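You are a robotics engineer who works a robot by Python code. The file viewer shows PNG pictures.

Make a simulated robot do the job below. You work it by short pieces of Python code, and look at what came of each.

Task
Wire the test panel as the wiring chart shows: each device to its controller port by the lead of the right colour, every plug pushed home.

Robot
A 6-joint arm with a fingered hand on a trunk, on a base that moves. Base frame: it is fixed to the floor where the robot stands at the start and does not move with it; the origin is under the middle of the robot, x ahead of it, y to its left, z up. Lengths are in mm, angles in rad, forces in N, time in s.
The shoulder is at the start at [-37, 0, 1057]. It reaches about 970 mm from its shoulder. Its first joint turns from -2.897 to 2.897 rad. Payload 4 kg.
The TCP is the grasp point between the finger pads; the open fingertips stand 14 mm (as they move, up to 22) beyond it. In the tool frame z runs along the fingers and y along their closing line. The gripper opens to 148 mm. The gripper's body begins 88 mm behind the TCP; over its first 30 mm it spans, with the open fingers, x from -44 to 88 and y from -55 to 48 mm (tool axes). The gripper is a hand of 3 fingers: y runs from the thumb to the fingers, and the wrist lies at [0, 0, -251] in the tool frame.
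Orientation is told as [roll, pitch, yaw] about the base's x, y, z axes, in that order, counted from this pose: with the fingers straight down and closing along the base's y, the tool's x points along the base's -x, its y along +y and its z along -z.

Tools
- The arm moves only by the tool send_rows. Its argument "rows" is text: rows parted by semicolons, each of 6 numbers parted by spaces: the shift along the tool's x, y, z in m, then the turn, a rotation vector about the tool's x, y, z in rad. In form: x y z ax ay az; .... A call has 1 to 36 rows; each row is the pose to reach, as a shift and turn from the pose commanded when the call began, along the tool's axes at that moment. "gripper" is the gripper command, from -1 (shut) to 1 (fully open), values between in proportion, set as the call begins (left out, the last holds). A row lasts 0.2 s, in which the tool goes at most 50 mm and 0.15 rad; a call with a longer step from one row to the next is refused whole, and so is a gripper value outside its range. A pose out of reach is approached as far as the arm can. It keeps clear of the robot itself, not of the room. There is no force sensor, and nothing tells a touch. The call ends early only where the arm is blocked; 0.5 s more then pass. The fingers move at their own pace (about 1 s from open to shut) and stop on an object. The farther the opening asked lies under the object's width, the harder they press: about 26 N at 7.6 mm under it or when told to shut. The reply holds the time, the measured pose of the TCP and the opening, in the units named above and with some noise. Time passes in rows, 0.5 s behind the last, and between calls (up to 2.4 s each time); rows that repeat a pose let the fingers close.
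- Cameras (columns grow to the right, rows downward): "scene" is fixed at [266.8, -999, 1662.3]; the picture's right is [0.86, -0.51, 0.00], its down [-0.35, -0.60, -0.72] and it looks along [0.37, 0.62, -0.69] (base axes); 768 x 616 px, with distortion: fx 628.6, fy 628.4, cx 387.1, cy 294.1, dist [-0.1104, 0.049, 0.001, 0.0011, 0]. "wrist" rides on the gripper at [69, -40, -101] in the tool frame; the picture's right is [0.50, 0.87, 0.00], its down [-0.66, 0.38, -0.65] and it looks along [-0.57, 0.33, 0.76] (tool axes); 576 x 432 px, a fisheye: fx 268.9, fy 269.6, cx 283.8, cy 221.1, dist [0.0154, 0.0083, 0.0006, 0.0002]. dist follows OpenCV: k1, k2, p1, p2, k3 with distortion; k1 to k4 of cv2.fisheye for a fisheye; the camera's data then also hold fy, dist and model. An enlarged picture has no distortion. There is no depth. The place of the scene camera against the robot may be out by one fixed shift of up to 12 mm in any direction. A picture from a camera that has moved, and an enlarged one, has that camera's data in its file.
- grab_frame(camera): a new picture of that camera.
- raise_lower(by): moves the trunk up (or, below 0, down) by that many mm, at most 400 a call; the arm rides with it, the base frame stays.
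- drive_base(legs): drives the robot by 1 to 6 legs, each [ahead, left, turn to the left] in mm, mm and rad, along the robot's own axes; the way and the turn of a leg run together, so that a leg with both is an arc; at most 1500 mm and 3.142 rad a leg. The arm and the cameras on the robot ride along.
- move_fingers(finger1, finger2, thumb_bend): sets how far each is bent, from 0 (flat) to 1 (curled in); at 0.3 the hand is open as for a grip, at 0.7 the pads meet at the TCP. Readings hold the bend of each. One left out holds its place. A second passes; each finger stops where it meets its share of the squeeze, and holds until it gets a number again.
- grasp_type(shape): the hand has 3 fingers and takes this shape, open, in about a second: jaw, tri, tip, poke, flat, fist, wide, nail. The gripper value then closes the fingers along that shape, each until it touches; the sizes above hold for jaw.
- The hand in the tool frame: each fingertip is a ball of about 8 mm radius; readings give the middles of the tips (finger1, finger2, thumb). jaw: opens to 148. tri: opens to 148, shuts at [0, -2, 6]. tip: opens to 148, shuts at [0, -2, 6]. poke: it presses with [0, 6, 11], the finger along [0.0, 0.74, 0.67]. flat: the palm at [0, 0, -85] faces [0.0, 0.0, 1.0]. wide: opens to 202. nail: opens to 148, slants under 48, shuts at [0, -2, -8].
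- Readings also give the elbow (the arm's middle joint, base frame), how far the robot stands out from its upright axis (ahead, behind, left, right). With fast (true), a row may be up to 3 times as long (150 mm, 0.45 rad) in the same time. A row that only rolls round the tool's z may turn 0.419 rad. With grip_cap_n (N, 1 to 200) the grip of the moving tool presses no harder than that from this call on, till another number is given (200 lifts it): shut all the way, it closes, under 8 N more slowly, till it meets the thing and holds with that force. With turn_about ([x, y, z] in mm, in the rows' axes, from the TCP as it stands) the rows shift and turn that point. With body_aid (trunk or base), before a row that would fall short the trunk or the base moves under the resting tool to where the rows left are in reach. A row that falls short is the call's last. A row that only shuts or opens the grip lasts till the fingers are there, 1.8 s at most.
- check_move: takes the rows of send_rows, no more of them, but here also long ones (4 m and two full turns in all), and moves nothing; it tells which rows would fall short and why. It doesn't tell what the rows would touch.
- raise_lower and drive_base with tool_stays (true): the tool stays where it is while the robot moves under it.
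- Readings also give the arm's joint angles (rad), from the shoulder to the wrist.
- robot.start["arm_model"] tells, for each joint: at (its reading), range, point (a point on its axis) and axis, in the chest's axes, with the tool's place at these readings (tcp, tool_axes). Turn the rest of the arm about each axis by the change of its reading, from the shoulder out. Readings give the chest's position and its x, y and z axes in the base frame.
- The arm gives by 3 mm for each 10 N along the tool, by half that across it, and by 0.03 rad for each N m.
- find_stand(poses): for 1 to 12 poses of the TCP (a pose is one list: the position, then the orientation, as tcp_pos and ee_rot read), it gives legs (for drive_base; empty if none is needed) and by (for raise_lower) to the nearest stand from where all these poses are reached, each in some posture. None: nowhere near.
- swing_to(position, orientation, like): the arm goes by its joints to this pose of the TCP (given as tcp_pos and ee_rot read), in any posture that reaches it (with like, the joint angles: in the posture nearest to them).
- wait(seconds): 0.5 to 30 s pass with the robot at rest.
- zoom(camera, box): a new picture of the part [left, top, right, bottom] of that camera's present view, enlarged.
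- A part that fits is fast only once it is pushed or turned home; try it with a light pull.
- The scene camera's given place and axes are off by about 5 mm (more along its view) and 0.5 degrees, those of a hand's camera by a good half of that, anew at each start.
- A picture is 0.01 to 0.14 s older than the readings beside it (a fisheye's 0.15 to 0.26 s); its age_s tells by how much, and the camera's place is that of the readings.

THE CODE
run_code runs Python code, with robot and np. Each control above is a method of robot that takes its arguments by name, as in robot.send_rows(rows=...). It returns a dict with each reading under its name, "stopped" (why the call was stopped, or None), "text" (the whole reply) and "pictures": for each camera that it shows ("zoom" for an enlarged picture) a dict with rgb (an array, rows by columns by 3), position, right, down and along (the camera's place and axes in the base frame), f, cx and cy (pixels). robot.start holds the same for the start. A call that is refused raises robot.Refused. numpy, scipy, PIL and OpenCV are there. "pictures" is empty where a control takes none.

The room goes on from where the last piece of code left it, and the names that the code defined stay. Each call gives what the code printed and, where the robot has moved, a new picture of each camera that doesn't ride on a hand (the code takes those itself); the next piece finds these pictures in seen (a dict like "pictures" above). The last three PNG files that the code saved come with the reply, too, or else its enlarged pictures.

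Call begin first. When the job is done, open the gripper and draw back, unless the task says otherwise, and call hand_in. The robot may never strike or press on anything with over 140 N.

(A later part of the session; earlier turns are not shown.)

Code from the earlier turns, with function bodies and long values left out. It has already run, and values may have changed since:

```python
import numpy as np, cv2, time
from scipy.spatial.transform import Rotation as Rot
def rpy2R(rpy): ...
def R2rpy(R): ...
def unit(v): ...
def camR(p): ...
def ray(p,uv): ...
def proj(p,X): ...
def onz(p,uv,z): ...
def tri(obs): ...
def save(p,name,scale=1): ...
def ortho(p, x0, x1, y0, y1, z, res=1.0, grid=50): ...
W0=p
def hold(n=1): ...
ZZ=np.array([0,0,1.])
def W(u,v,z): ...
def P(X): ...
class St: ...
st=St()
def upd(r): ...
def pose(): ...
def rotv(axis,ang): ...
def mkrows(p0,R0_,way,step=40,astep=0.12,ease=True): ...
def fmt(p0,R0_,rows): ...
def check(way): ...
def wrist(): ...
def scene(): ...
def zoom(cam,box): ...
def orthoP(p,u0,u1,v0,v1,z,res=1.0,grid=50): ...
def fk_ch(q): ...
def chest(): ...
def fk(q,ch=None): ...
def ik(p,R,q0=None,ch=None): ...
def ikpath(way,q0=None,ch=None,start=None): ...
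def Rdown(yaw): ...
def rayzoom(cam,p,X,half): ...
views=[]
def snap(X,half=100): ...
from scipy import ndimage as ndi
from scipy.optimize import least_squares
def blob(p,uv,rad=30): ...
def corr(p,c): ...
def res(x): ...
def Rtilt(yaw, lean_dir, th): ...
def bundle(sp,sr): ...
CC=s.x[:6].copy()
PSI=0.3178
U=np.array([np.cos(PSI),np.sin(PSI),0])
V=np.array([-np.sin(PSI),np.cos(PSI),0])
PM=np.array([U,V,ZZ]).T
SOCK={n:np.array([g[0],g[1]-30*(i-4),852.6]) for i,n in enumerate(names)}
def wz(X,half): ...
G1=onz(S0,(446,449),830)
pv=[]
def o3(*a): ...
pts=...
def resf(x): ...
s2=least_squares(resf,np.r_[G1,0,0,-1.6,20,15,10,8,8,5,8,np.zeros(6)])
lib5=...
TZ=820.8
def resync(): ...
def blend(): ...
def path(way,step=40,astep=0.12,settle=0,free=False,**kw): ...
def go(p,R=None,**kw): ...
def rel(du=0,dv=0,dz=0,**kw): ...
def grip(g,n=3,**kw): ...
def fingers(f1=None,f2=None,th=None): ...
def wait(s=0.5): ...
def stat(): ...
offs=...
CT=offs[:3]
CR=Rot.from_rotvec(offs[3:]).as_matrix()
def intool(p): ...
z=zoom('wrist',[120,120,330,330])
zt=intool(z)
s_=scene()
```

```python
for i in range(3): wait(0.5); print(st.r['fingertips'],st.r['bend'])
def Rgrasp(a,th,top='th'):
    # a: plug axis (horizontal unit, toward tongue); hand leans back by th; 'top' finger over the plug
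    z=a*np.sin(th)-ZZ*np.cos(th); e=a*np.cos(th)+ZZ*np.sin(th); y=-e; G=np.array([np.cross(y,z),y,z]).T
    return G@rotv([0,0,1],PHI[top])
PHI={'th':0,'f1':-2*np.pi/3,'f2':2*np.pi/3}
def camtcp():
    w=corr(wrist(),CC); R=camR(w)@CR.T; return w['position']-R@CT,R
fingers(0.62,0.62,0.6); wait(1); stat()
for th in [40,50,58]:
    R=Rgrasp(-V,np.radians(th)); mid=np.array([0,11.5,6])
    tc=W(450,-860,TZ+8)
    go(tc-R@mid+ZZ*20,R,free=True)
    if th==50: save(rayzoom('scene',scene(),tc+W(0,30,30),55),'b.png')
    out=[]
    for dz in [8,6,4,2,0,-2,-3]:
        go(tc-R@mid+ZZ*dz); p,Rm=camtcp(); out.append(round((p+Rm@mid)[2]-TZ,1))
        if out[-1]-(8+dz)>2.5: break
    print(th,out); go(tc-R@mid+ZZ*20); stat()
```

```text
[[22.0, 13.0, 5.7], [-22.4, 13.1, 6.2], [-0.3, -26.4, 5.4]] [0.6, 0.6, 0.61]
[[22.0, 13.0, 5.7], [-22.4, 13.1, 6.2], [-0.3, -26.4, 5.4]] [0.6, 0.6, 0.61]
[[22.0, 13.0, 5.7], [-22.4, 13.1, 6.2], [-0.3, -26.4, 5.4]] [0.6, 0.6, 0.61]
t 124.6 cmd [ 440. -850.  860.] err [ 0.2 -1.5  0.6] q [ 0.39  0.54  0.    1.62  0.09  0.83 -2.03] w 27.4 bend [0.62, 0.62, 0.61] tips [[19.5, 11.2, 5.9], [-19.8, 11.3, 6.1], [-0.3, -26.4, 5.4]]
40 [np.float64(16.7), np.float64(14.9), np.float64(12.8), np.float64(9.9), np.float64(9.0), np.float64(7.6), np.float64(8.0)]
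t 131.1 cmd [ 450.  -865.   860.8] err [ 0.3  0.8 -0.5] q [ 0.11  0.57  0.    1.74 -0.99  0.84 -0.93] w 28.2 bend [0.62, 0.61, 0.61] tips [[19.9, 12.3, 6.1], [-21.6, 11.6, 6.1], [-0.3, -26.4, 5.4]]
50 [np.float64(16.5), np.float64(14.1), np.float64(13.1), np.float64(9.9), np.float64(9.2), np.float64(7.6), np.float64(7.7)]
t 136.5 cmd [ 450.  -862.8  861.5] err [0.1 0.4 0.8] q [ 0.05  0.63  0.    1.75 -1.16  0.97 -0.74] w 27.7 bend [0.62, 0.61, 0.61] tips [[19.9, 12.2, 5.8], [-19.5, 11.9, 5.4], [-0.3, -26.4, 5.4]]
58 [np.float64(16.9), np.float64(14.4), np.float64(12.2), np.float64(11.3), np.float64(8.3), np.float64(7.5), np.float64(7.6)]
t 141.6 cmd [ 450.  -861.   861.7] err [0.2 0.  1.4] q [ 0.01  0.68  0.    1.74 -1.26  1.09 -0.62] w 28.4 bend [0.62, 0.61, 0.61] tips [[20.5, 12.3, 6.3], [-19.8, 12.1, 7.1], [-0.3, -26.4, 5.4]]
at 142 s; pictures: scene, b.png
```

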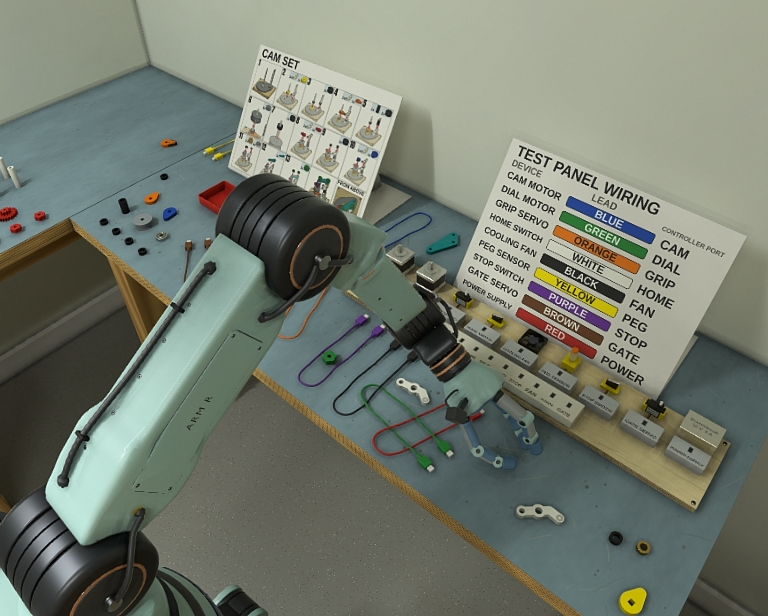

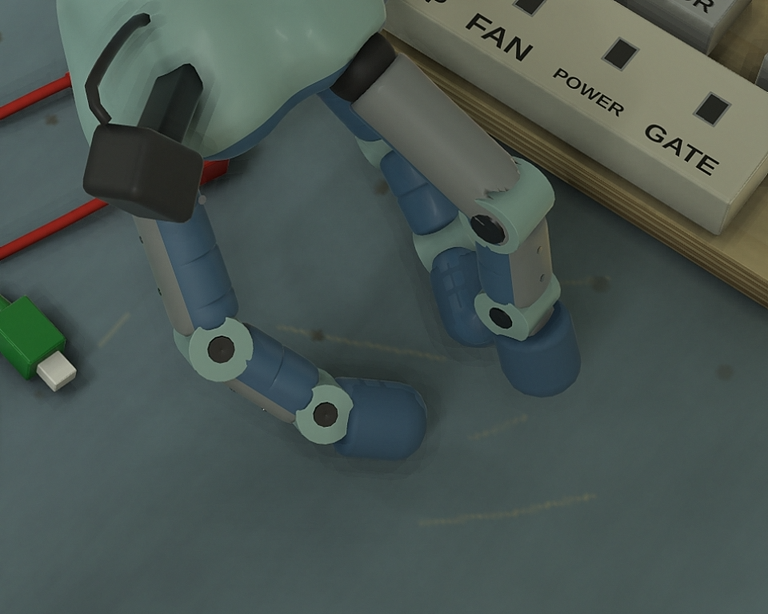

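```python
lib6=r'''
from scipy.optimize import minimize
DIM=dict(L=18.,W=14.,T=9.,l=8.,w=8.2,t=4.2,cl=8.)
def boxes(D=None):
    D=D or DIM
    return [(np.array([-D['L'],-D['W']/2,-D['T']/2]),np.array([0,D['W']/2,D['T']/2]),1.0),(np.array([0,-D['w']/2,-D['t']/2]),np.array([D['l'],D['w']/2,D['t']/2]),0.5)]
def edgepts(campos,c,R,D=None,caps=(),sil=True,step=0.8):
    # sample points (plug frame) on visible silhouette edges; rounded edges allowed for
    o=R.T@(np.asarray(campos)-c); out=[]; B=boxes(D)
    for bi,(lo,hi,rr) in enumerate(B):
        for ax in range(3):
            j,k=[(1,2),(0,2),(0,1)][ax]
            for sj in (0,1):
                for sk in (0,1):
                    pj=(lo,hi)[sj][j]; pk=(lo,hi)[sk][k]
                    vj=(o[j]-pj)*(2*sj-1)>0; vk=(o[k]-pk)*(2*sk-1)>0
                    if not(vj or vk): continue
                    if vj and vk and sil: continue
                    if bi==1 and ax!=0 and sj==0: continue
                    ts=np.arange(lo[ax]+1.0,hi[ax]-0.7,step if bi==0 else step/2)
                    X=np.zeros((len(ts),3)); X[:,ax]=ts; X[:,j]=pj-rr*(2*sj-1); X[:,k]=pk-rr*(2*sk-1)
                    d=np.zeros(3); d[ax]=1
                    if vj and vk: nn=np.zeros(3); nn[j]=(2*sj-1)*.707; nn[k]=(2*sk-1)*.707
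                    else:
                        nn=unit(np.cross(d,X.mean(0)-o)); 
                        if nn[j]*(2*sj-1)+nn[k]*(2*sk-1)<0: nn=-nn
                    X=X+rr*nn
                    for x in X: out.append((x,d,nn,bi))
    X=np.array([a[0] for a in out]); Dd=np.array([a[1] for a in out]); N=np.array([a[2] for a in out]); I=np.array([a[3] for a in out])
    keep=np.ones(len(X),bool); dirs=o-X; dirs/=np.linalg.norm(dirs,axis=1)[:,None]
    for bi,(lo,hi,rr) in enumerate(B):
        t1=(lo-0.2-X)/dirs; t2=(hi+0.2-X)/dirs; tn=np.minimum(t1,t2).max(1); tf=np.maximum(t1,t2).min(1)
        keep&=~((tn<tf)&(I!=bi)&((tf>0)|(I==0)))
    D=D or DIM
    cs=[(np.array([-D['L'],0,0]),np.array([-D['L']-8,0,0]),3.2,True)]+[(R.T@(a-c),R.T@(b-c),r,False) for a,b,r in caps]
    for a,b,r,both in cs:
        for s in np.linspace(0,1,9):
            q=a+(b-a)*s-X; t=(q*dirs).sum(1); dd=np.linalg.norm(q-t[:,None]*dirs,axis=1)
            keep&=~((dd<r)&((t>-6)|both))
    return X[keep],Dd[keep],N[keep],I[keep]
def feat(p):
    a=p['rgb'].astype(np.float32); l=np.log(a+12); m=l.mean(2,keepdims=True)
    return np.concatenate([m,1.5*(l-m)],2)
def samp(F,uv):
    uv=np.asarray(uv,np.float32); sh=uv.shape[:-1]; uv=uv.reshape(-1,1,2)
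    return cv2.remap(F,uv[...,0],uv[...,1],cv2.INTER_LINEAR,borderMode=cv2.BORDER_REPLICATE).reshape(sh+(F.shape[2],))
def overlay(p,c,R,caps=(),D=None,col=(255,0,255),im=None,sil=False):
    im=np.ascontiguousarray(p['rgb'].copy()) if im is None else im
    X,_,_,_=edgepts(p['position'],c,R,D,caps,sil=sil)
    for u,v in proj(p,c+X@R.T): cv2.circle(im,(int(round(u*8)),int(round(v*8))),6,col,-1,cv2.LINE_AA,3)
    return im
def findedges(p,F,c,R,rng,D=None,caps=(),parts=(0,1)):
    X,Dd,N,I=edgepts(p['position'],c,R,D,caps); k=np.isin(I,parts); X,Dd,N,I=X[k],Dd[k],N[k],I[k]
    uv=proj(p,c+X@R.T); t=proj(p,c+(X+Dd)@R.T)-uv; t/=np.linalg.norm(t,axis=1)[:,None]; n=np.c_[t[:,1],-t[:,0]]
    sc=p['f']/np.linalg.norm(c-p['position'])
    n*=np.sign(((proj(p,c+(X+N)@R.T)-uv)*n).sum(1))[:,None]
    ss=np.arange(-rng*sc,rng*sc+.01,0.5)
    pr=sum(samp(F,uv[:,None]+ss[None,:,None]*n[:,None]+o*t[:,None]) for o in(-2,0,2))/3
    g=np.linalg.norm(ndi.gaussian_filter1d(pr,2.5,axis=1,order=1,mode='nearest'),axis=2)
    gw=g*np.exp(-0.5*(ss/(rng*sc*0.9))**2); j=gw.argmax(1)
    ok=(j>0)&(j<len(ss)-1)&(uv.min(1)>3)&(uv[:,0]<F.shape[1]-3)&(uv[:,1]<F.shape[0]-3)
    wgt=np.clip(g[np.arange(len(j)),j]/0.02,0,1)*ok
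    return X,uv+ss[j][:,None]*n,n,wgt,sc,I
'''
open('lib6.py','w').write(lib6); exec(lib6)
c=s2.x[:3].copy(); Rp=rotv(ZZ,-1.459); c[2]=TZ+4.5
x=np.r_[c,0,0,-1.459,18,14,9,8,8.2,4.4,np.zeros(6)]
def unpack(x):
    return x[:3],Rot.from_rotvec(x[3:6]).as_matrix(),dict(zip(['L','W','T','l','w','t'],x[6:12]))
def shifted(p,s): q=dict(p); q['cx']=p['cx']+s[0]; q['cy']=p['cy']+s[1]; return q
x[:6]=s2.x[:6]; x[12:]=s2.x[13:]
Fs=[feat(p) for p in pv]
for rng in [1.0,0.8,0.6,0.5]:
    c,Rp,D=unpack(x); E=[findedges(shifted(pv[i],x[12+2*i:14+2*i]),Fs[i],c,Rp,rng,D) for i in range(3)]
    def rf(y):
        c2,R2,D2=unpack(y); o=[]
        for i,(X,uv,n,wg,sc,I) in enumerate(E):
            Xs_=X.copy()
            for b,ks in enumerate([('L','W','T'),('l','w','t')]):
                Xs_[I==b]*=np.array([D2[k]/D[k] for k in ks])
            o+=list(wg*((proj(pv[i],c2+Xs_@R2.T)+y[12+2*i:14+2*i]-uv)*n).sum(1))
        return np.r_[o,y[12:]/5]
    x=least_squares(rf,x,loss='soft_l1').x
c,Rp,D=unpack(x); print(P(c),x[3:6],D,x[12:])
save(np.hstack([overlay(shifted(pv[i],x[12+2*i:14+2*i]),c,Rp,D=D) for i in range(3)]),'a.png')
```

```text
[ 395.605 -771.379  825.169] [ 0.017  0.043 -1.465] {'L': np.float64(18.013257567285827), 'W': np.float64(14.002962654736251), 'T': np.float64(9.745628761770513), 'l': np.float64(8.061872247579393), 'w': np.float64(8.098493937284701), 't': np.float64(4.384639323354091)} [10.757 -3.818  2.17  -0.095 -5.888  4.635]
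at 142 s; pictures: a.png
```

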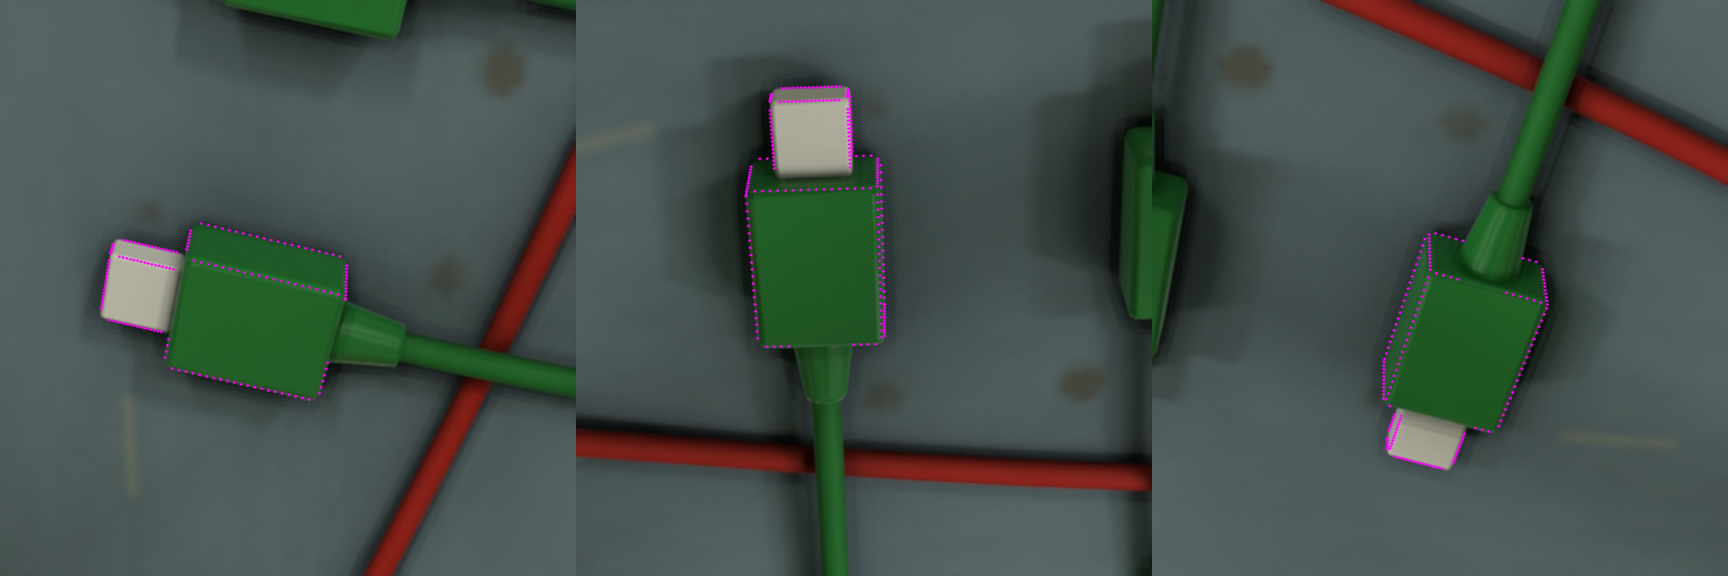

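```python
lib7=r'''
DIM.update(L=18.,W=14.,T=9.9,l=8.05,w=8.05,t=4.45)
PHI={'th':0,'f1':-2*np.pi/3,'f2':2*np.pi/3}
def Rgrasp(a,th,top='th'):
    z=a*np.sin(th)-ZZ*np.cos(th); e=a*np.cos(th)+ZZ*np.sin(th); y=-e; G=np.array([np.cross(y,z),y,z]).T
    return G@rotv([0,0,1],PHI[top])
def G2T(top): return rotv([0,0,1],-PHI[top])
def camtcp(w=None):
    w=w or corr(wrist(),CC); R=camR(w)@CR.T; return w['position']-R@CT,R
def fcaps(p=np.zeros(3),R=np.eye(3),rad=10.5):
    out=[]
    for t in st.r['fingertips']:
        t=np.array(t,float); rd=[np.array([.866,.5,0]),np.array([-.866,.5,0]),np.array([0,-1.,0])][len(out)//2]
        h3=t+rd*11.5+[0,0,-13]; h2=h3+rd*18+[0,0,-26]
        out+=[(p+R@t,p+R@h3,rad),(p+R@h3,p+R@h2,rad)]
    return out
def fitpose(views,c,R,sig,rngs=(2,1.2,0.8,0.5,0.4),Rs=None,prior=None):
    # views: list of (pic,caps); sig: prior sigmas (3 pos in axes Rs, 3 rot in axes Rs)
    Rs=np.eye(3) if Rs is None else Rs; c0,R0_=prior or (c,R); sig=np.array(sig,float)
    Fs=[feat(p) for p,_ in views]
    x=np.r_[Rs.T@(c-c0),Rs.T@Rot.from_matrix(R@R0_.T).as_rotvec()]
    def un(x): return c0+Rs@x[:3],Rot.from_rotvec(Rs@x[3:]).as_matrix()@R0_
    for rng in rngs:
        c,R=un(x); E=[findedges(p,F,c,R,rng,caps=cp) for (p,cp),F in zip(views,Fs)]
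        def ef(y):
            c2,R2=un(y); return np.concatenate([wg*((proj(p,c2+X@R2.T)-uv)*n).sum(1)/sc for (p,_),(X,uv,n,wg,sc,I) in zip(views,E)])
        k=max(0.08,rng/5)
        def rf(y):
            e=ef(y)/k; return np.r_[np.sign(e)*np.sqrt(np.log1p(e*e))*0.6,y/sig]
        x=least_squares(rf,x,x_scale=[1,1,1,.05,.05,.05]).x
    e=ef(x); wg=np.concatenate([a[3] for a in E]); c,R=un(x)
    return c,R,dict(n=len(e),good=round(float(np.mean((np.abs(e)<0.2)&(wg>0.3))),2))
def flatR(yaw): return rotv(ZZ,PSI+yaw)
def coarse(p,c,yaw,caps=(),dr=6,dy=0.35):
    F=cv2.GaussianBlur(feat(p),(0,0),max(1.0,0.35*p['f']/np.linalg.norm(c-p['position']))); best=(-1,)
    g=np.arange(-dr,dr+.01,0.7); off=np.array([[a,b,0] for a in g for b in g])
    for y in yaw+np.arange(-dy,dy+.001,0.06):
        R=flatR(y); X,Dd,N,I=edgepts(p['position'],c,R,caps=caps,step=1.6)
        A=(c+(X+0.5*N)@R.T)[None]+off[:,None]; B=(c+(X-0.5*N)@R.T)[None]+off[:,None]
        d=np.linalg.norm(samp(F,proj(p,A.reshape(-1,3)).reshape(len(off),-1,2).transpose(0,1,2)) - samp(F,proj(p,B.reshape(-1,3)).reshape(len(off),-1,2)),axis=2) if len(off)*len(X)<32000 else np.vstack([np.linalg.norm(samp(F,proj(p,A[i:i+100].reshape(-1,3)).reshape(-1,len(X),2))-samp(F,proj(p,B[i:i+100].reshape(-1,3)).reshape(-1,len(X),2)),axis=2) for i in range(0,len(off),100)])
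        s=np.sqrt(np.minimum(d,0.5)).mean(1); j=s.argmax()
        if s[j]>best[0]: best=(s[j],c+off[j],y)
    return best[1],best[2]
def yawof(R): a=P(R[:,0]); return float(np.arctan2(a[1],a[0]))
def locate(c,yaw,dr=6,dy=0.35,name='a.png',half=55,zs=0.3):
    z=wz(c-6*flatR(yaw)[:,0],half); p,R=camtcp(z); caps=fcaps(p,R)
    c,yaw=coarse(z,c,yaw,caps,dr,dy)
    c,Rp,info=fitpose([(z,caps)],c,flatR(yaw),[5,5,zs,.02,.02,.3],rngs=(1.2,0.8,0.5))
    im=overlay(z,c,Rp,caps)
    if name: save(im,name)
    st.im=im
    print('plug',P(c).round(1),round(yawof(Rp),3),info); return c,yawof(Rp)
'''
open('lib7.py','w').write(lib7); exec(lib7)
c=W(395.6,-771.4,TZ+5); yaw=-1.465-PSI
TH=np.radians(58); a=flatR(yaw)[:,0]; R=Rgrasp(a,TH); mid=np.array([0,8.7,6])
pin=c-13*a; pin[2]=TZ+8
rel(dz=30); fingers(0.58,0.58,0.5)
go(pin-R@mid+ZZ*22,R,free=True); wait(0.5); stat()
c,yaw=locate(c,yaw)
```

```text
t 144.7 cmd [ 398.5 -758.4  861.3] err [-0.1 -0.6 -1. ] q [-0.18  0.69  0.    1.74 -0.99  1.3  -0.5 ] w 51.5 bend [0.57, 0.57, 0.51] tips [[27.9, 16.7, 6.1], [-28.0, 15.5, 7.2], [0.4, -45.0, 6.1]]
plug [ 396.  -771.8  825.4] -1.794 {'n': 108, 'good': 0.98}
at 145 s; pictures: scene, a.png
```

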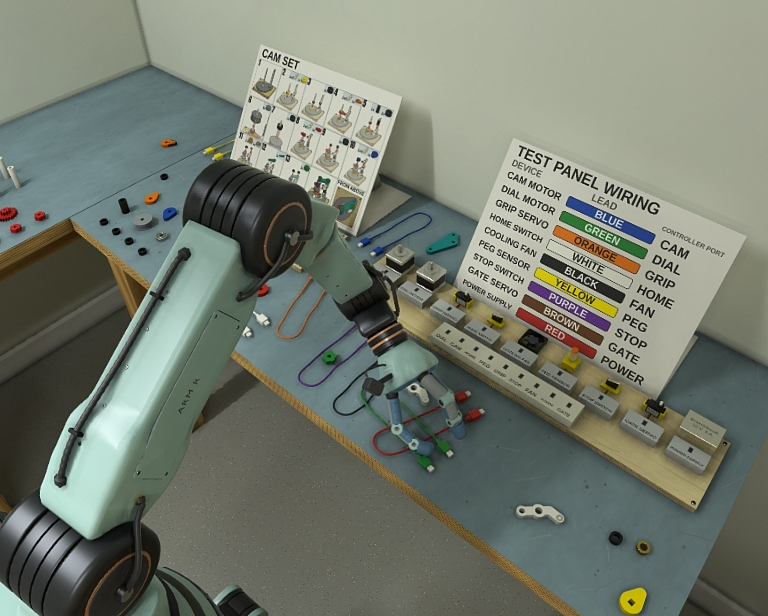

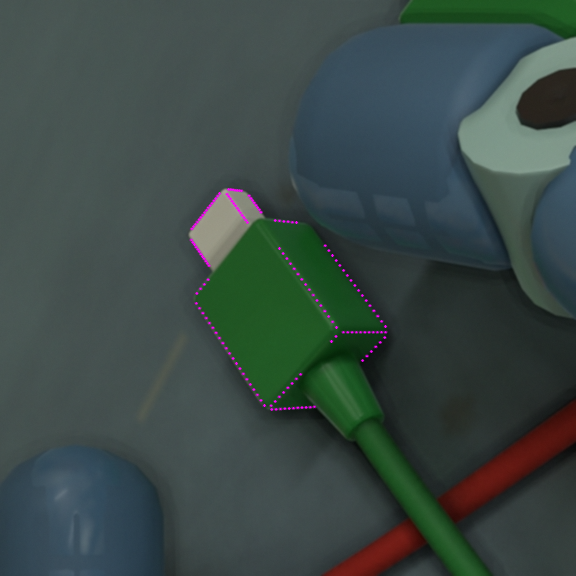

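```python
TH=np.radians(56); a=flatR(yaw)[:,0]; R=Rgrasp(a,TH); pin=c-12.5*a; pin[2]=TZ+8
fingers(0.635,0.635,0.6)
go(pin-R@mid+ZZ*12,R); go(pin-R@mid+ZZ*0.8,R,step=6); stat()
i1=wz(c-6*a,60)['rgb']
fingers(0.65,0.65); stat()
go(pin-R@mid-ZZ*1.0,R,step=6)
r=fingers(0.75,0.75); stat(); wait(1); stat()
i2=wz(c-6*a,60)['rgb']
save(np.hstack([i1,i2]),'a.png')
save(rayzoom('scene',scene(),c+W(0,15,10),40),'b.png')
```

```text
t 146.9 cmd [ 398.8 -759.5  840.2] err [-0.7 -1.5 -0.6] q [-0.17  0.72  0.    1.73 -0.97  1.26 -0.49] w 25.6 bend [0.63, 0.63, 0.6] tips [[17.1, 10.3, 5.9], [-18.1, 10.7, 6.0], [0.1, -26.9, 5.9]]
t 147.7 cmd [ 398.8 -759.5  840.2] err [-0.7 -1.8 -1. ] q [-0.17  0.72  0.    1.73 -0.97  1.26 -0.49] w 23.1 bend [0.65, 0.65, 0.6] tips [[15.1, 9.5, 5.8], [-16.3, 8.0, 5.8], [0.1, -26.9, 5.9]]
t 149.1 cmd [ 398.8 -759.5  838.4] err [-0.9 -1.3 -0.4] q [-0.17  0.73  0.    1.73 -0.98  1.26 -0.49] w 16.1 bend [0.69, 0.68, 0.6] tips [[11.6, 1.3, 4.8], [-13.0, 2.0, 5.6], [0.1, -26.9, 5.9]]
t 150.1 cmd [ 398.8 -759.5  838.4] err [-0.9 -1.3 -0.4] q [-0.17  0.73  0.    1.73 -0.98  1.26 -0.49] w 16.1 bend [0.69, 0.68, 0.6] tips [[11.6, 1.3, 4.8], [-13.0, 2.0, 5.6], [0.1, -26.9, 5.9]]
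at 150 s; pictures: scene, a.png, b.png
```

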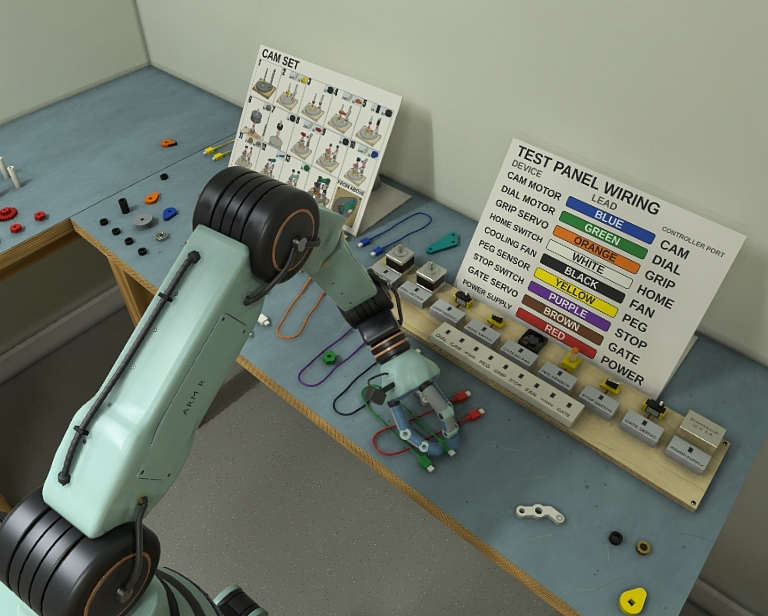

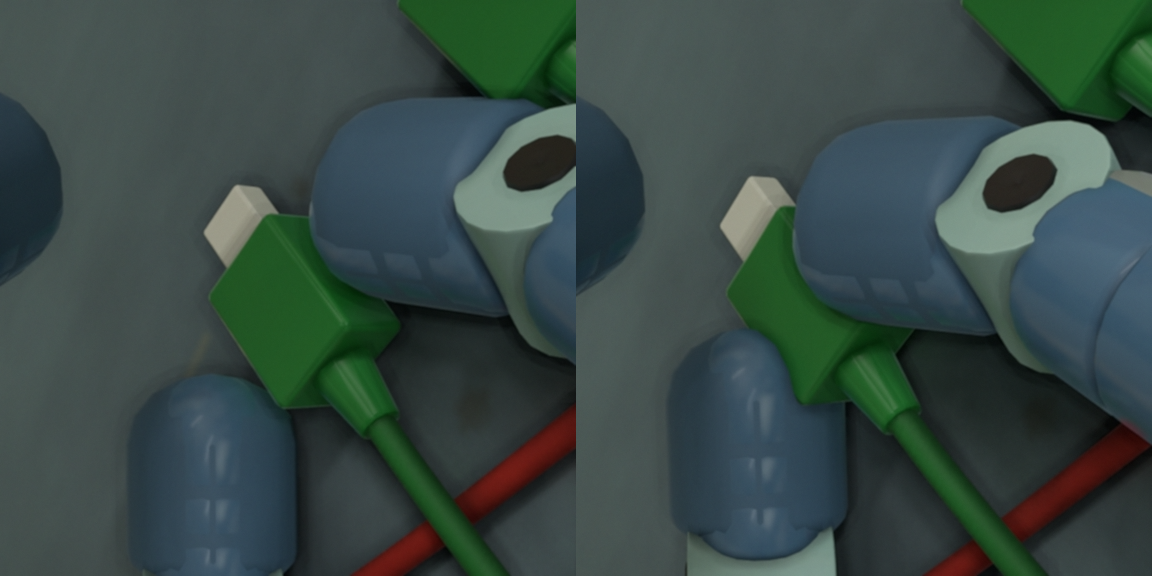

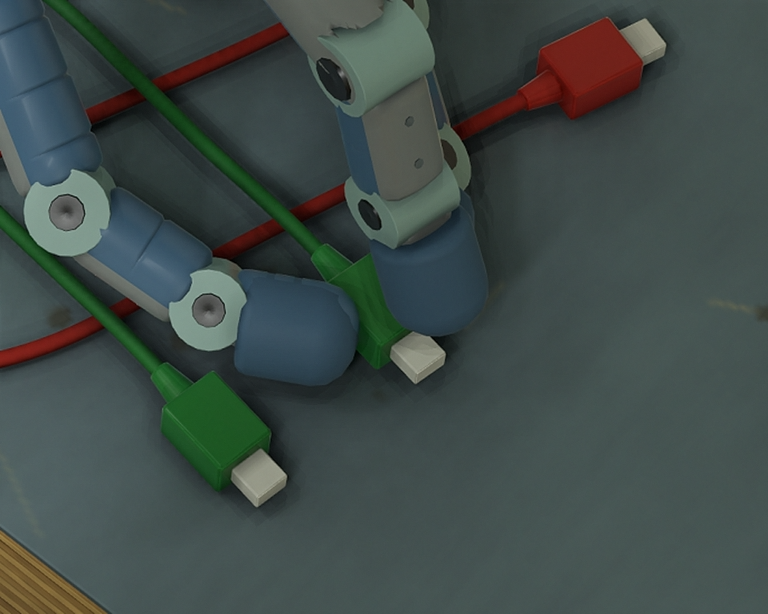

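```python
p0,R0c=st.cmd
ct=R0c.T@(c-p0); Rt=R0c.T@flatR(yaw); print(ct)
rel(dz=25,step=8); wait(0.5); stat()
def hz(X,half=50):
    w=intool(dict(W0)); uv=proj(w,X)
    z=zoom('wrist',[uv[0]-half,uv[1]-half,uv[0]+half,uv[1]+half]); return intool(z),corr(z,CC)
def report(ct,Rt):
    print('shoulder',ct.round(2),'axis',Rt[:,0].round(3),'n',Rt[:,2].round(3),'tip',(ct+8*Rt[:,0]).round(2))
zt,zw=hz(ct+[0,-6,0]); caps=fcaps()
ct2,Rt2,info=fitpose([(zt,caps)],ct+[0,-6,0],Rt,[1.5,4,4,.2,.2,.2],rngs=(2.5,2,1.5,1,0.7,0.5)); report(ct2,Rt2); print(info)
save(overlay(zt,ct2,Rt2,caps),'a.png')
save(rayzoom('scene',scene(),st.cmd[0]+st.cmd[1]@ct2,25),'b.png')
```

```text
[-0.     3.707 17.71 ]
t 151.8 cmd [ 398.8 -759.5  863.4] err [-1.5 -0.3  0.7] q [-0.18  0.68  0.    1.74 -0.96  1.28 -0.52] w 16.1 bend [0.69, 0.68, 0.6] tips [[11.6, 1.3, 4.8], [-13.0, 2.0, 5.6], [0.1, -26.9, 5.9]]
shoulder [-1.33 -0.97 15.61] axis [-0.016 -0.578  0.816] n [-0.027 -0.816 -0.578] tip [-1.45 -5.59 22.14]
{'n': 46, 'good': 1.0}
at 152 s; pictures: scene, a.png, b.png
```

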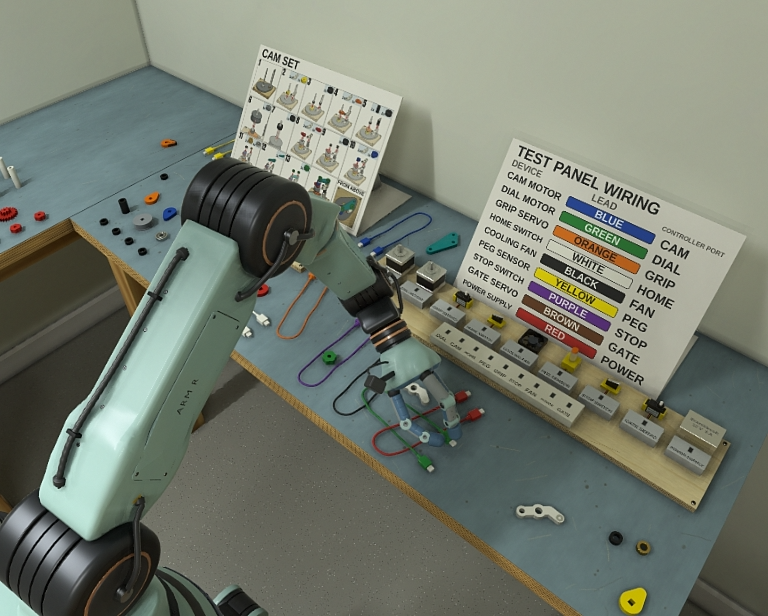

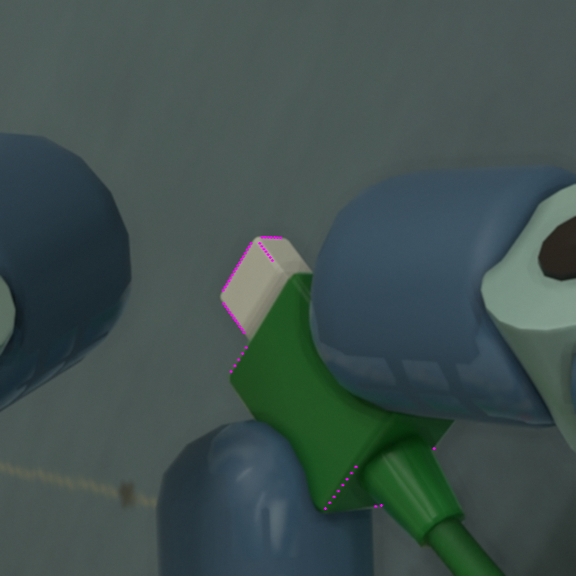

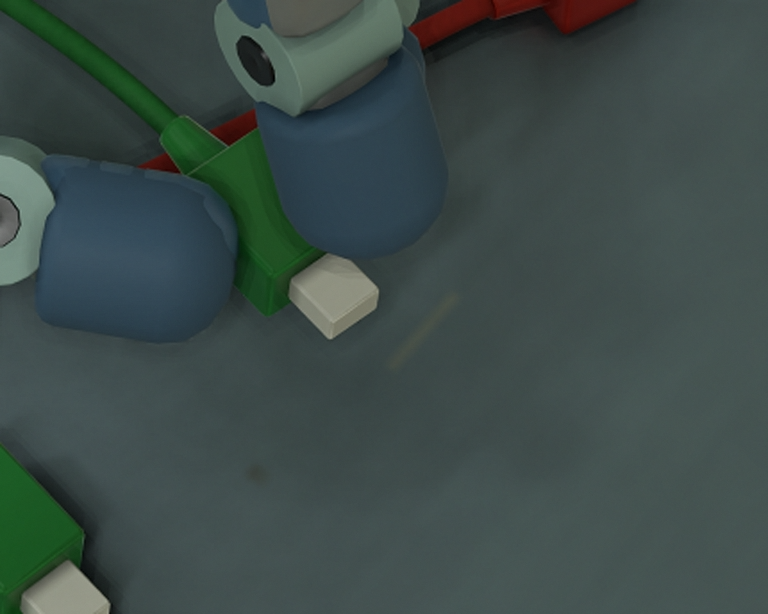

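```python
def Rins(Rt,side=-1):
    # tool orientation that puts the plug's axis down and its top face (n) toward side*V
    n=side*V; a=-ZZ; Rw=np.array([a,np.cross(n,a),n]).T
    return Rw@Rt.T
ct,Rt=ct2,Rt2
rel(dz=70,step=15)
Ri=Rins(Rt); tgt=W(430,-720,930)
go(tgt-Ri@ct,Ri,step=20,astep=0.1); wait(1); stat()
zt,zw=hz(ct); caps=fcaps(rad=9.5)
ct2,Rt2,info=fitpose([(zt,caps)],ct,Rt,[1.5,4,4,.3,.2,.2],rngs=(2.5,2,1.5,1,0.7,0.5)); report(ct2,Rt2); print(info)
save(overlay(zt,ct2,Rt2,caps),'a.png')
save(rayzoom('scene',scene(),W(420,-680,880),90),'b.png')
```

```text
t 158.4 cmd [ 428.7 -728.2  943.3] err [-0.5 -0.8 -0.1] q [ 0.44  0.48  0.    1.61  0.65  1.27 -2.31] w 16.1 bend [0.69, 0.68, 0.6] tips [[11.6, 1.3, 4.8], [-13.0, 2.0, 5.6], [0.1, -26.9, 5.9]]
shoulder [-1.03 -1.56 15.39] axis [-0.018 -0.622  0.783] n [-0.025 -0.783 -0.622] tip [-1.18 -6.53 21.65]
{'n': 53, 'good': 0.98}
at 159 s; pictures: scene, a.png, b.png
```

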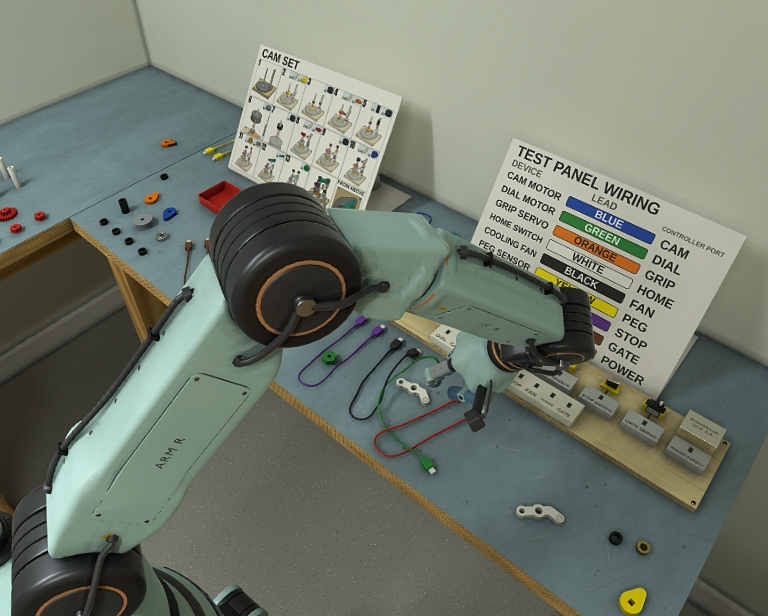

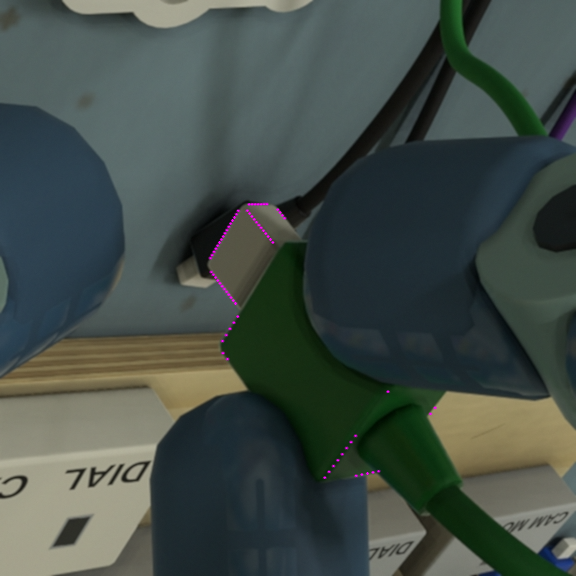

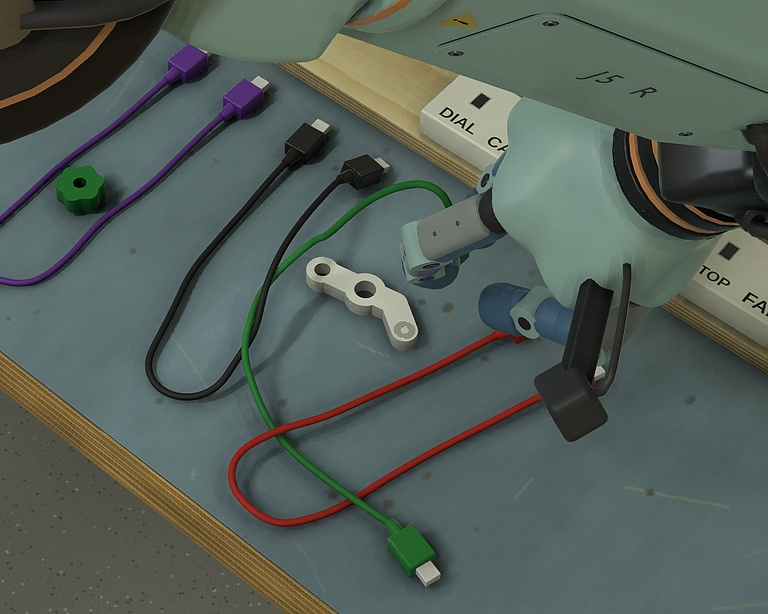

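```python
ct,Rt=ct2,Rt2
def inhand(ct,Rt,sig=(1.0,3,3,.2,.05,.05),half=45,rngs=(2,1.2,0.8,0.5,0.4)):
    zt,zw=hz(ct,half); caps=fcaps(rad=9.5)
    c2,R2,info=fitpose([(zt,caps)],ct,Rt,sig,rngs=rngs)
    st.im=overlay(zt,c2,R2,caps); st.zt=zt; st.zw=zw
    print('sh',c2.round(2),'ang',round(np.degrees(np.arctan2(-R2[1,0],R2[2,0])),1),'ax_x',R2[0,0].round(3),'n_x',R2[0,2].round(3),'tip',(c2+8*R2[:,0]).round(2),info)
    return c2,R2
for i in range(3):
    wait(3); ct,Rt=inhand(ct,Rt)
Ri=Rins(Rt); S=W(*SOCK['DIAL']); tip=ct+8*Rt[:,0]
go(S+ZZ*50-Ri@tip,Ri,step=20); wait(0.5); stat()
ct,Rt=inhand(ct,Rt); save(st.im,'a.png')
wm=wz(W(640,-500,870),70); save(wm,'b.png',1.3)
save(rayzoom('scene',scene(),W(450,-680,850),110),'c.png')
```

```text
sh [-1.07 -1.5  15.46] ang 38.7 ax_x -0.011 n_x -0.022 tip [-1.16 -6.5  21.7 ] {'n': 53, 'good': 1.0}
sh [-1.19 -1.47 15.61] ang 38.7 ax_x -0.009 n_x -0.025 tip [-1.26 -6.47 21.85] {'n': 54, 'good': 1.0}
sh [-1.2  -1.45 15.66] ang 38.8 ax_x -0.009 n_x -0.021 tip [-1.28 -6.46 21.89] {'n': 53, 'good': 1.0}
t 170.8 cmd [ 571.9 -644.2  923.7] err [-0.6 -0.2 -1. ] q [ 0.24  0.8   0.    1.05  0.71  1.37 -2.04] w 16.1 bend [0.69, 0.68, 0.6] tips [[11.6, 1.3, 4.8], [-12.5, 3.1, 4.8], [0.1, -26.9, 5.9]]
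sh [-1.03 -1.86 15.11] ang 36.9 ax_x -0.01 n_x -0.031 tip [-1.1  -6.66 21.5 ] {'n': 52, 'good': 1.0}
at 171 s; pictures: scene, a.png, b.png, c.png
```

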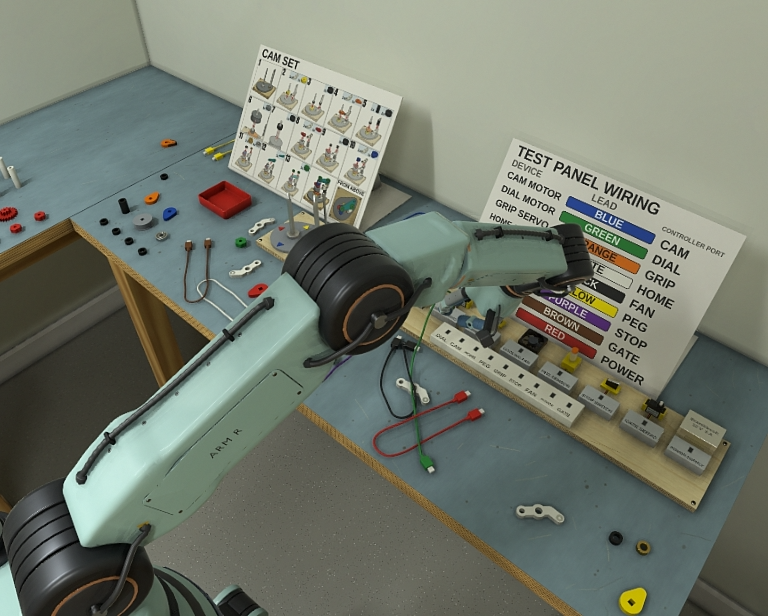

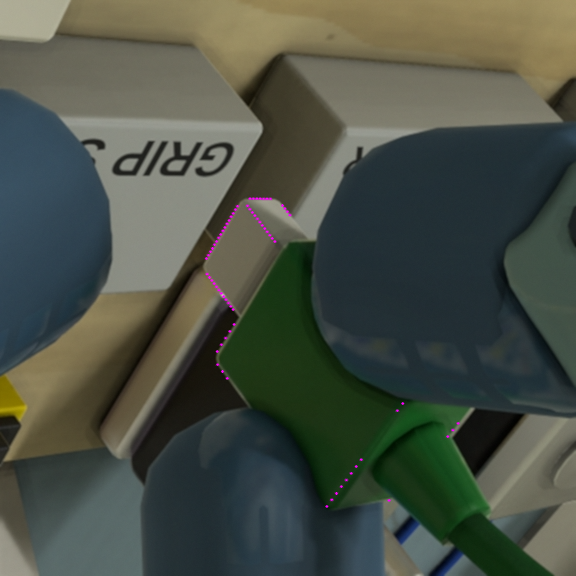

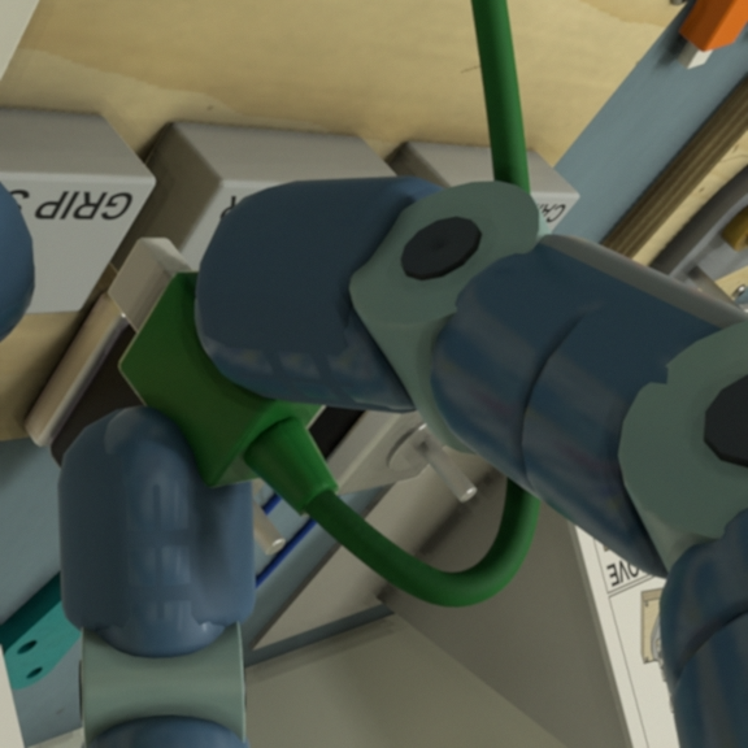

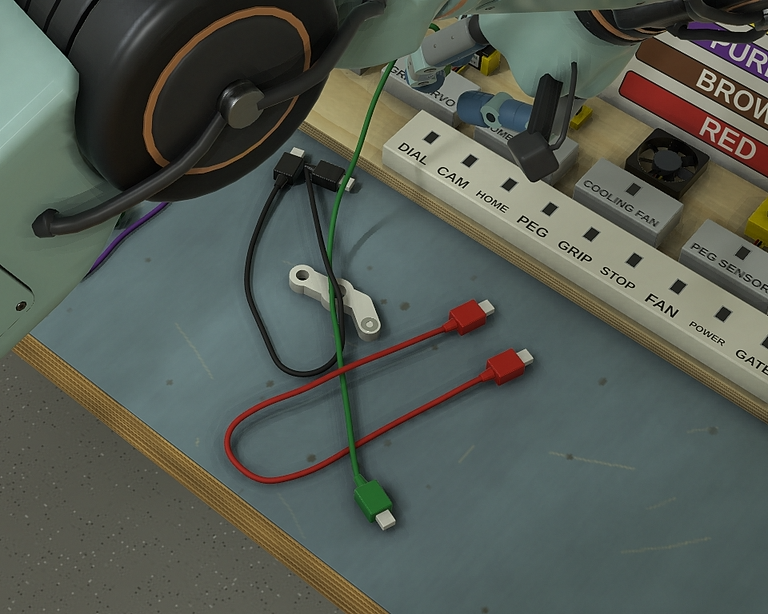

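```python
lib8=r'''
def hz(X,half=50):
    w=intool(dict(W0)); uv=proj(w,X)
    z=zoom('wrist',[uv[0]-half,uv[1]-half,uv[0]+half,uv[1]+half]); return intool(z),corr(z,CC)
def Rins(Rt,side=-1):
    n=side*V; a=-ZZ; Rw=np.array([a,np.cross(n,a),n]).T
    return Rw@Rt.T
def inhand(ct,Rt,sig=(1.0,3,3,.2,.05,.05),half=45,rngs=(2,1.2,0.8,0.5,0.4),quiet=False):
    zt,zw=hz(ct,half); caps=fcaps(rad=9.5)
    c2,R2,info=fitpose([(zt,caps)],ct,Rt,sig,rngs=rngs)
    st.im=overlay(zt,c2,R2,caps); st.zt=zt; st.zw=zw; st.info=info
    if not quiet: print('sh',c2.round(2),'ang',round(np.degrees(np.arctan2(-R2[1,0],R2[2,0])),1),'ax_x',R2[0,0].round(3),'n_x',R2[0,2].round(3),'tip',(c2+8*R2[:,0]).round(2),info)
    return c2,R2
SL=(4.5,2.75)
def slotpts():
    X=[];N=[]
    for s in (-1,1):
        for t in np.linspace(-3.6,3.6,13): X.append(W(t,s*SL[1],0)); N.append(s*V)
        for t in np.linspace(-2.0,2.0,8): X.append(W(s*SL[0],t,0)); N.append(s*U)
    return np.array(X),np.array(N)
def hidden(o,X,caps,plug=None):
    dirs=o-X; dirs/=np.linalg.norm(dirs,axis=1)[:,None]; h=np.zeros(len(X),bool)
    for a,b,r in caps:
        for s in np.linspace(0,1,9):
            q=a+(b-a)*s-X; t=(q*dirs).sum(1); h|=(np.linalg.norm(q-t[:,None]*dirs,axis=1)<r)
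    if plug is not None:
        c,R=plug; Xl=(X-c)@R; dl=dirs@R
        for lo,hi,rr in boxes():
            t1=(lo-0.5-Xl)/dl; t2=(hi+0.5-Xl)/dl; h|=(np.minimum(t1,t2).max(1)<np.maximum(t1,t2).min(1))&(np.maximum(t1,t2).min(1)>0)
    return h
def fitslot(zw,S,plug=None,dr=3.0,im=None):
    p,R=camtcp(zw); caps=fcaps(p,R,10.0); X,N=slotpts()
    if plug is not None: plug=(p+R@plug[0],R@plug[1])
    F=cv2.GaussianBlur(feat(zw)[...,:1],(0,0),1.2)[...,None]; c=S.copy()
    for d,stp,h in [(dr,0.2,0.5),(0.4,0.04,0.25)]:
        k=~hidden(zw['position'],c+X,caps,plug)
        if k.sum()<6: return S,0,0
        g=np.arange(-d,d+1e-6,stp); off=np.array([W(a,b,0) for a in g for b in g]); sc=np.zeros(len(off))
        for i in range(0,len(off),300):
            o=off[i:i+300,None]
            A=proj(zw,(c+o+(X+h*N)[k]).reshape(-1,3)).reshape(-1,k.sum(),2); B=proj(zw,(c+o+(X-h*N)[k]).reshape(-1,3)).reshape(-1,k.sum(),2)
            sc[i:i+300]=np.clip(samp(F,A)-samp(F,B),-0.5,1.0)[...,0].mean(1)
        c=c+off[sc.argmax()]
    if im is not None:
        for u,v in proj(zw,(c+X)[k]): cv2.circle(im,(int(round(u*8)),int(round(v*8))),6,(255,255,0),-1,cv2.LINE_AA,3)
    return c,int(k.sum()),round(float(sc.max()),2)
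def look(ct,Rt,S,**kw):
    ct,Rt=inhand(ct,Rt,**kw); p,R=camtcp(st.zw); c,n,sc=fitslot(st.zw,S,(ct,Rt),im=st.im)
    tipw=p+R@(ct+8*Rt[:,0]); tipc=st.cmd[0]+st.cmd[1]@(ct+8*Rt[:,0]); Rw=PM.T@R@Rt
    print('slot-nom',P(c-S).round(2),n,sc,'tip-slot',P(tipw-c).round(2),'tipcmd-S',P(tipc-S).round(2),'lean',Rw[:2,0].round(3),'twist',Rw[0,2].round(3))
    st.d=P(tipw-c); st.slot=c; st.dc=P(tipc-S)
    return ct,Rt
'''
open('lib8.py','w').write(lib8); exec(lib8)
ims=[]
for h in [12,6]:
    Ri=Rins(Rt); tip=ct+8*Rt[:,0]
    go(S+ZZ*h-Ri@tip,Ri,step=15); wait(0.5)
    ct,Rt=look(ct,Rt,S); ims.append(st.im)
save(np.hstack(ims),'a.png')
```

```text
sh [-1.45 -1.2  15.93] ang 36.5 ax_x -0.019 n_x -0.026 tip [-1.6  -5.95 22.36] {'n': 53, 'good': 1.0}
slot-nom [ 0.44 -0.56  0.  ] 34 0.72 tip-slot [-1.22  1.22 12.68] tipcmd-S [ 0.53  1.07 11.73] lean [0.007 0.008] twist -0.008
sh [-1.36 -1.25 16.01] ang 38.3 ax_x 0.012 n_x -0.058 tip [-1.26 -6.21 22.29] {'n': 53, 'good': 1.0}
slot-nom [-0.84 -0.72  0.  ] 42 0.69 tip-slot [-0.54  1.73  5.18] tipcmd-S [-0.35 -0.24  5.91] lean [-0.031 -0.029] twist 0.034
at 173 s; pictures: scene, a.png
```

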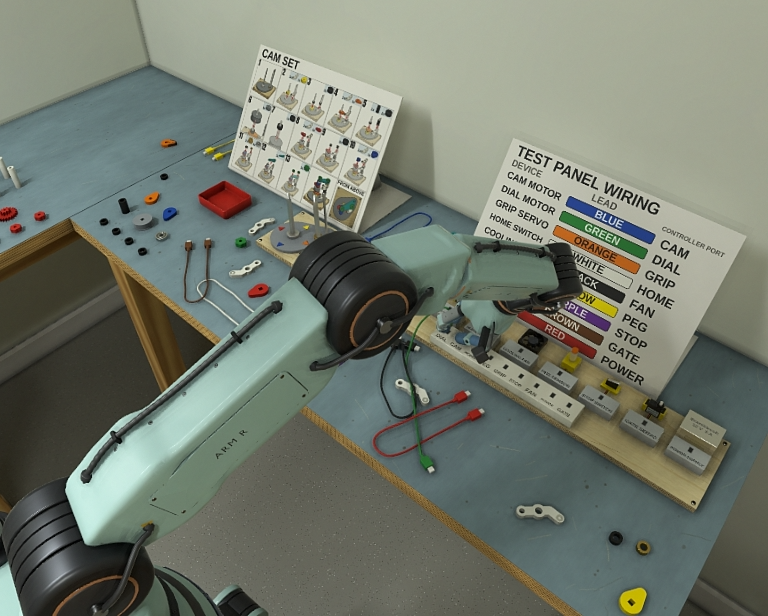

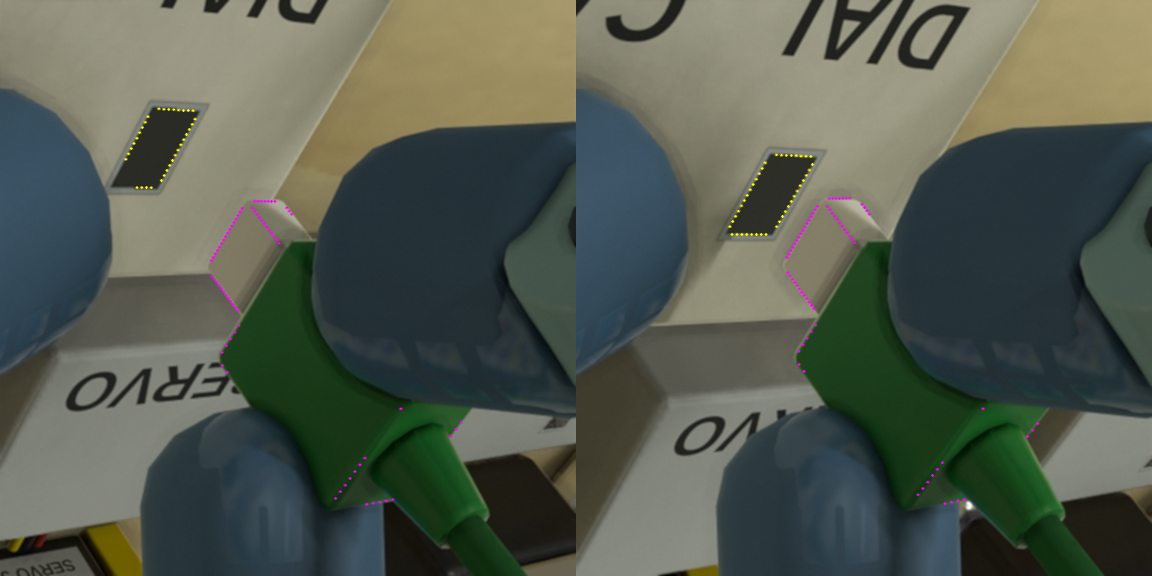

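```python
TIGHT=dict(sig=(0.3,0.5,0.5,.03,.01,.01),rngs=(0.8,0.5,0.4))
ct=np.array([-1.1,-1.7,15.3]); Rt=rotv([1,0,0],np.radians(-1.2))@Rt2
print(Rt[:,0])
ims=[]
ct,Rt=look(ct,Rt,S,**TIGHT)
rel(0.6,-1.2,-3); wait(0.5); ct,Rt=look(ct,Rt,S,**TIGHT); ims.append(st.im)
rel(-st.d[0]*.5,-st.d[1]*.5,-1.5); wait(0.5); ct,Rt=look(ct,Rt,S,**TIGHT); ims.append(st.im)
save(np.hstack([i[100:400,100:400] for i in ims]),'a.png',2)
```

```text
[-0.018 -0.605  0.796]
sh [-0.96 -1.44 15.4 ] ang 37.6 ax_x -0.015 n_x -0.027 tip [-1.08 -6.32 21.74] {'n': 53, 'good': 1.0}
slot-nom [-0.84 -0.72  0.  ] 42 0.69 tip-slot [-0.73  1.32  5.56] tipcmd-S [-0.54 -0.65  6.29] lean [-0.003 -0.017] twist 0.002
sh [-0.93 -1.47 15.35] ang 37.8 ax_x -0.013 n_x -0.029 tip [-1.04 -6.37 21.67] {'n': 54, 'good': 1.0}
slot-nom [-0.2  -1.08  0.  ] 29 0.67 tip-slot [-1.41 -1.4   4.68] tipcmd-S [ 0.02 -1.93  3.32] lean [-0.004 -0.02 ] twist 0.004
sh [-0.93 -1.48 15.35] ang 37.9 ax_x -0.013 n_x -0.029 tip [-1.03 -6.39 21.66] {'n': 53, 'good': 1.0}
slot-nom [ 0.2  -0.12  0.  ] 25 0.63 tip-slot [-1.41 -1.73  3.95] tipcmd-S [ 0.72 -1.25  1.81] lean [-0.006 -0.024] twist 0.004
at 175 s; pictures: scene, a.png
```

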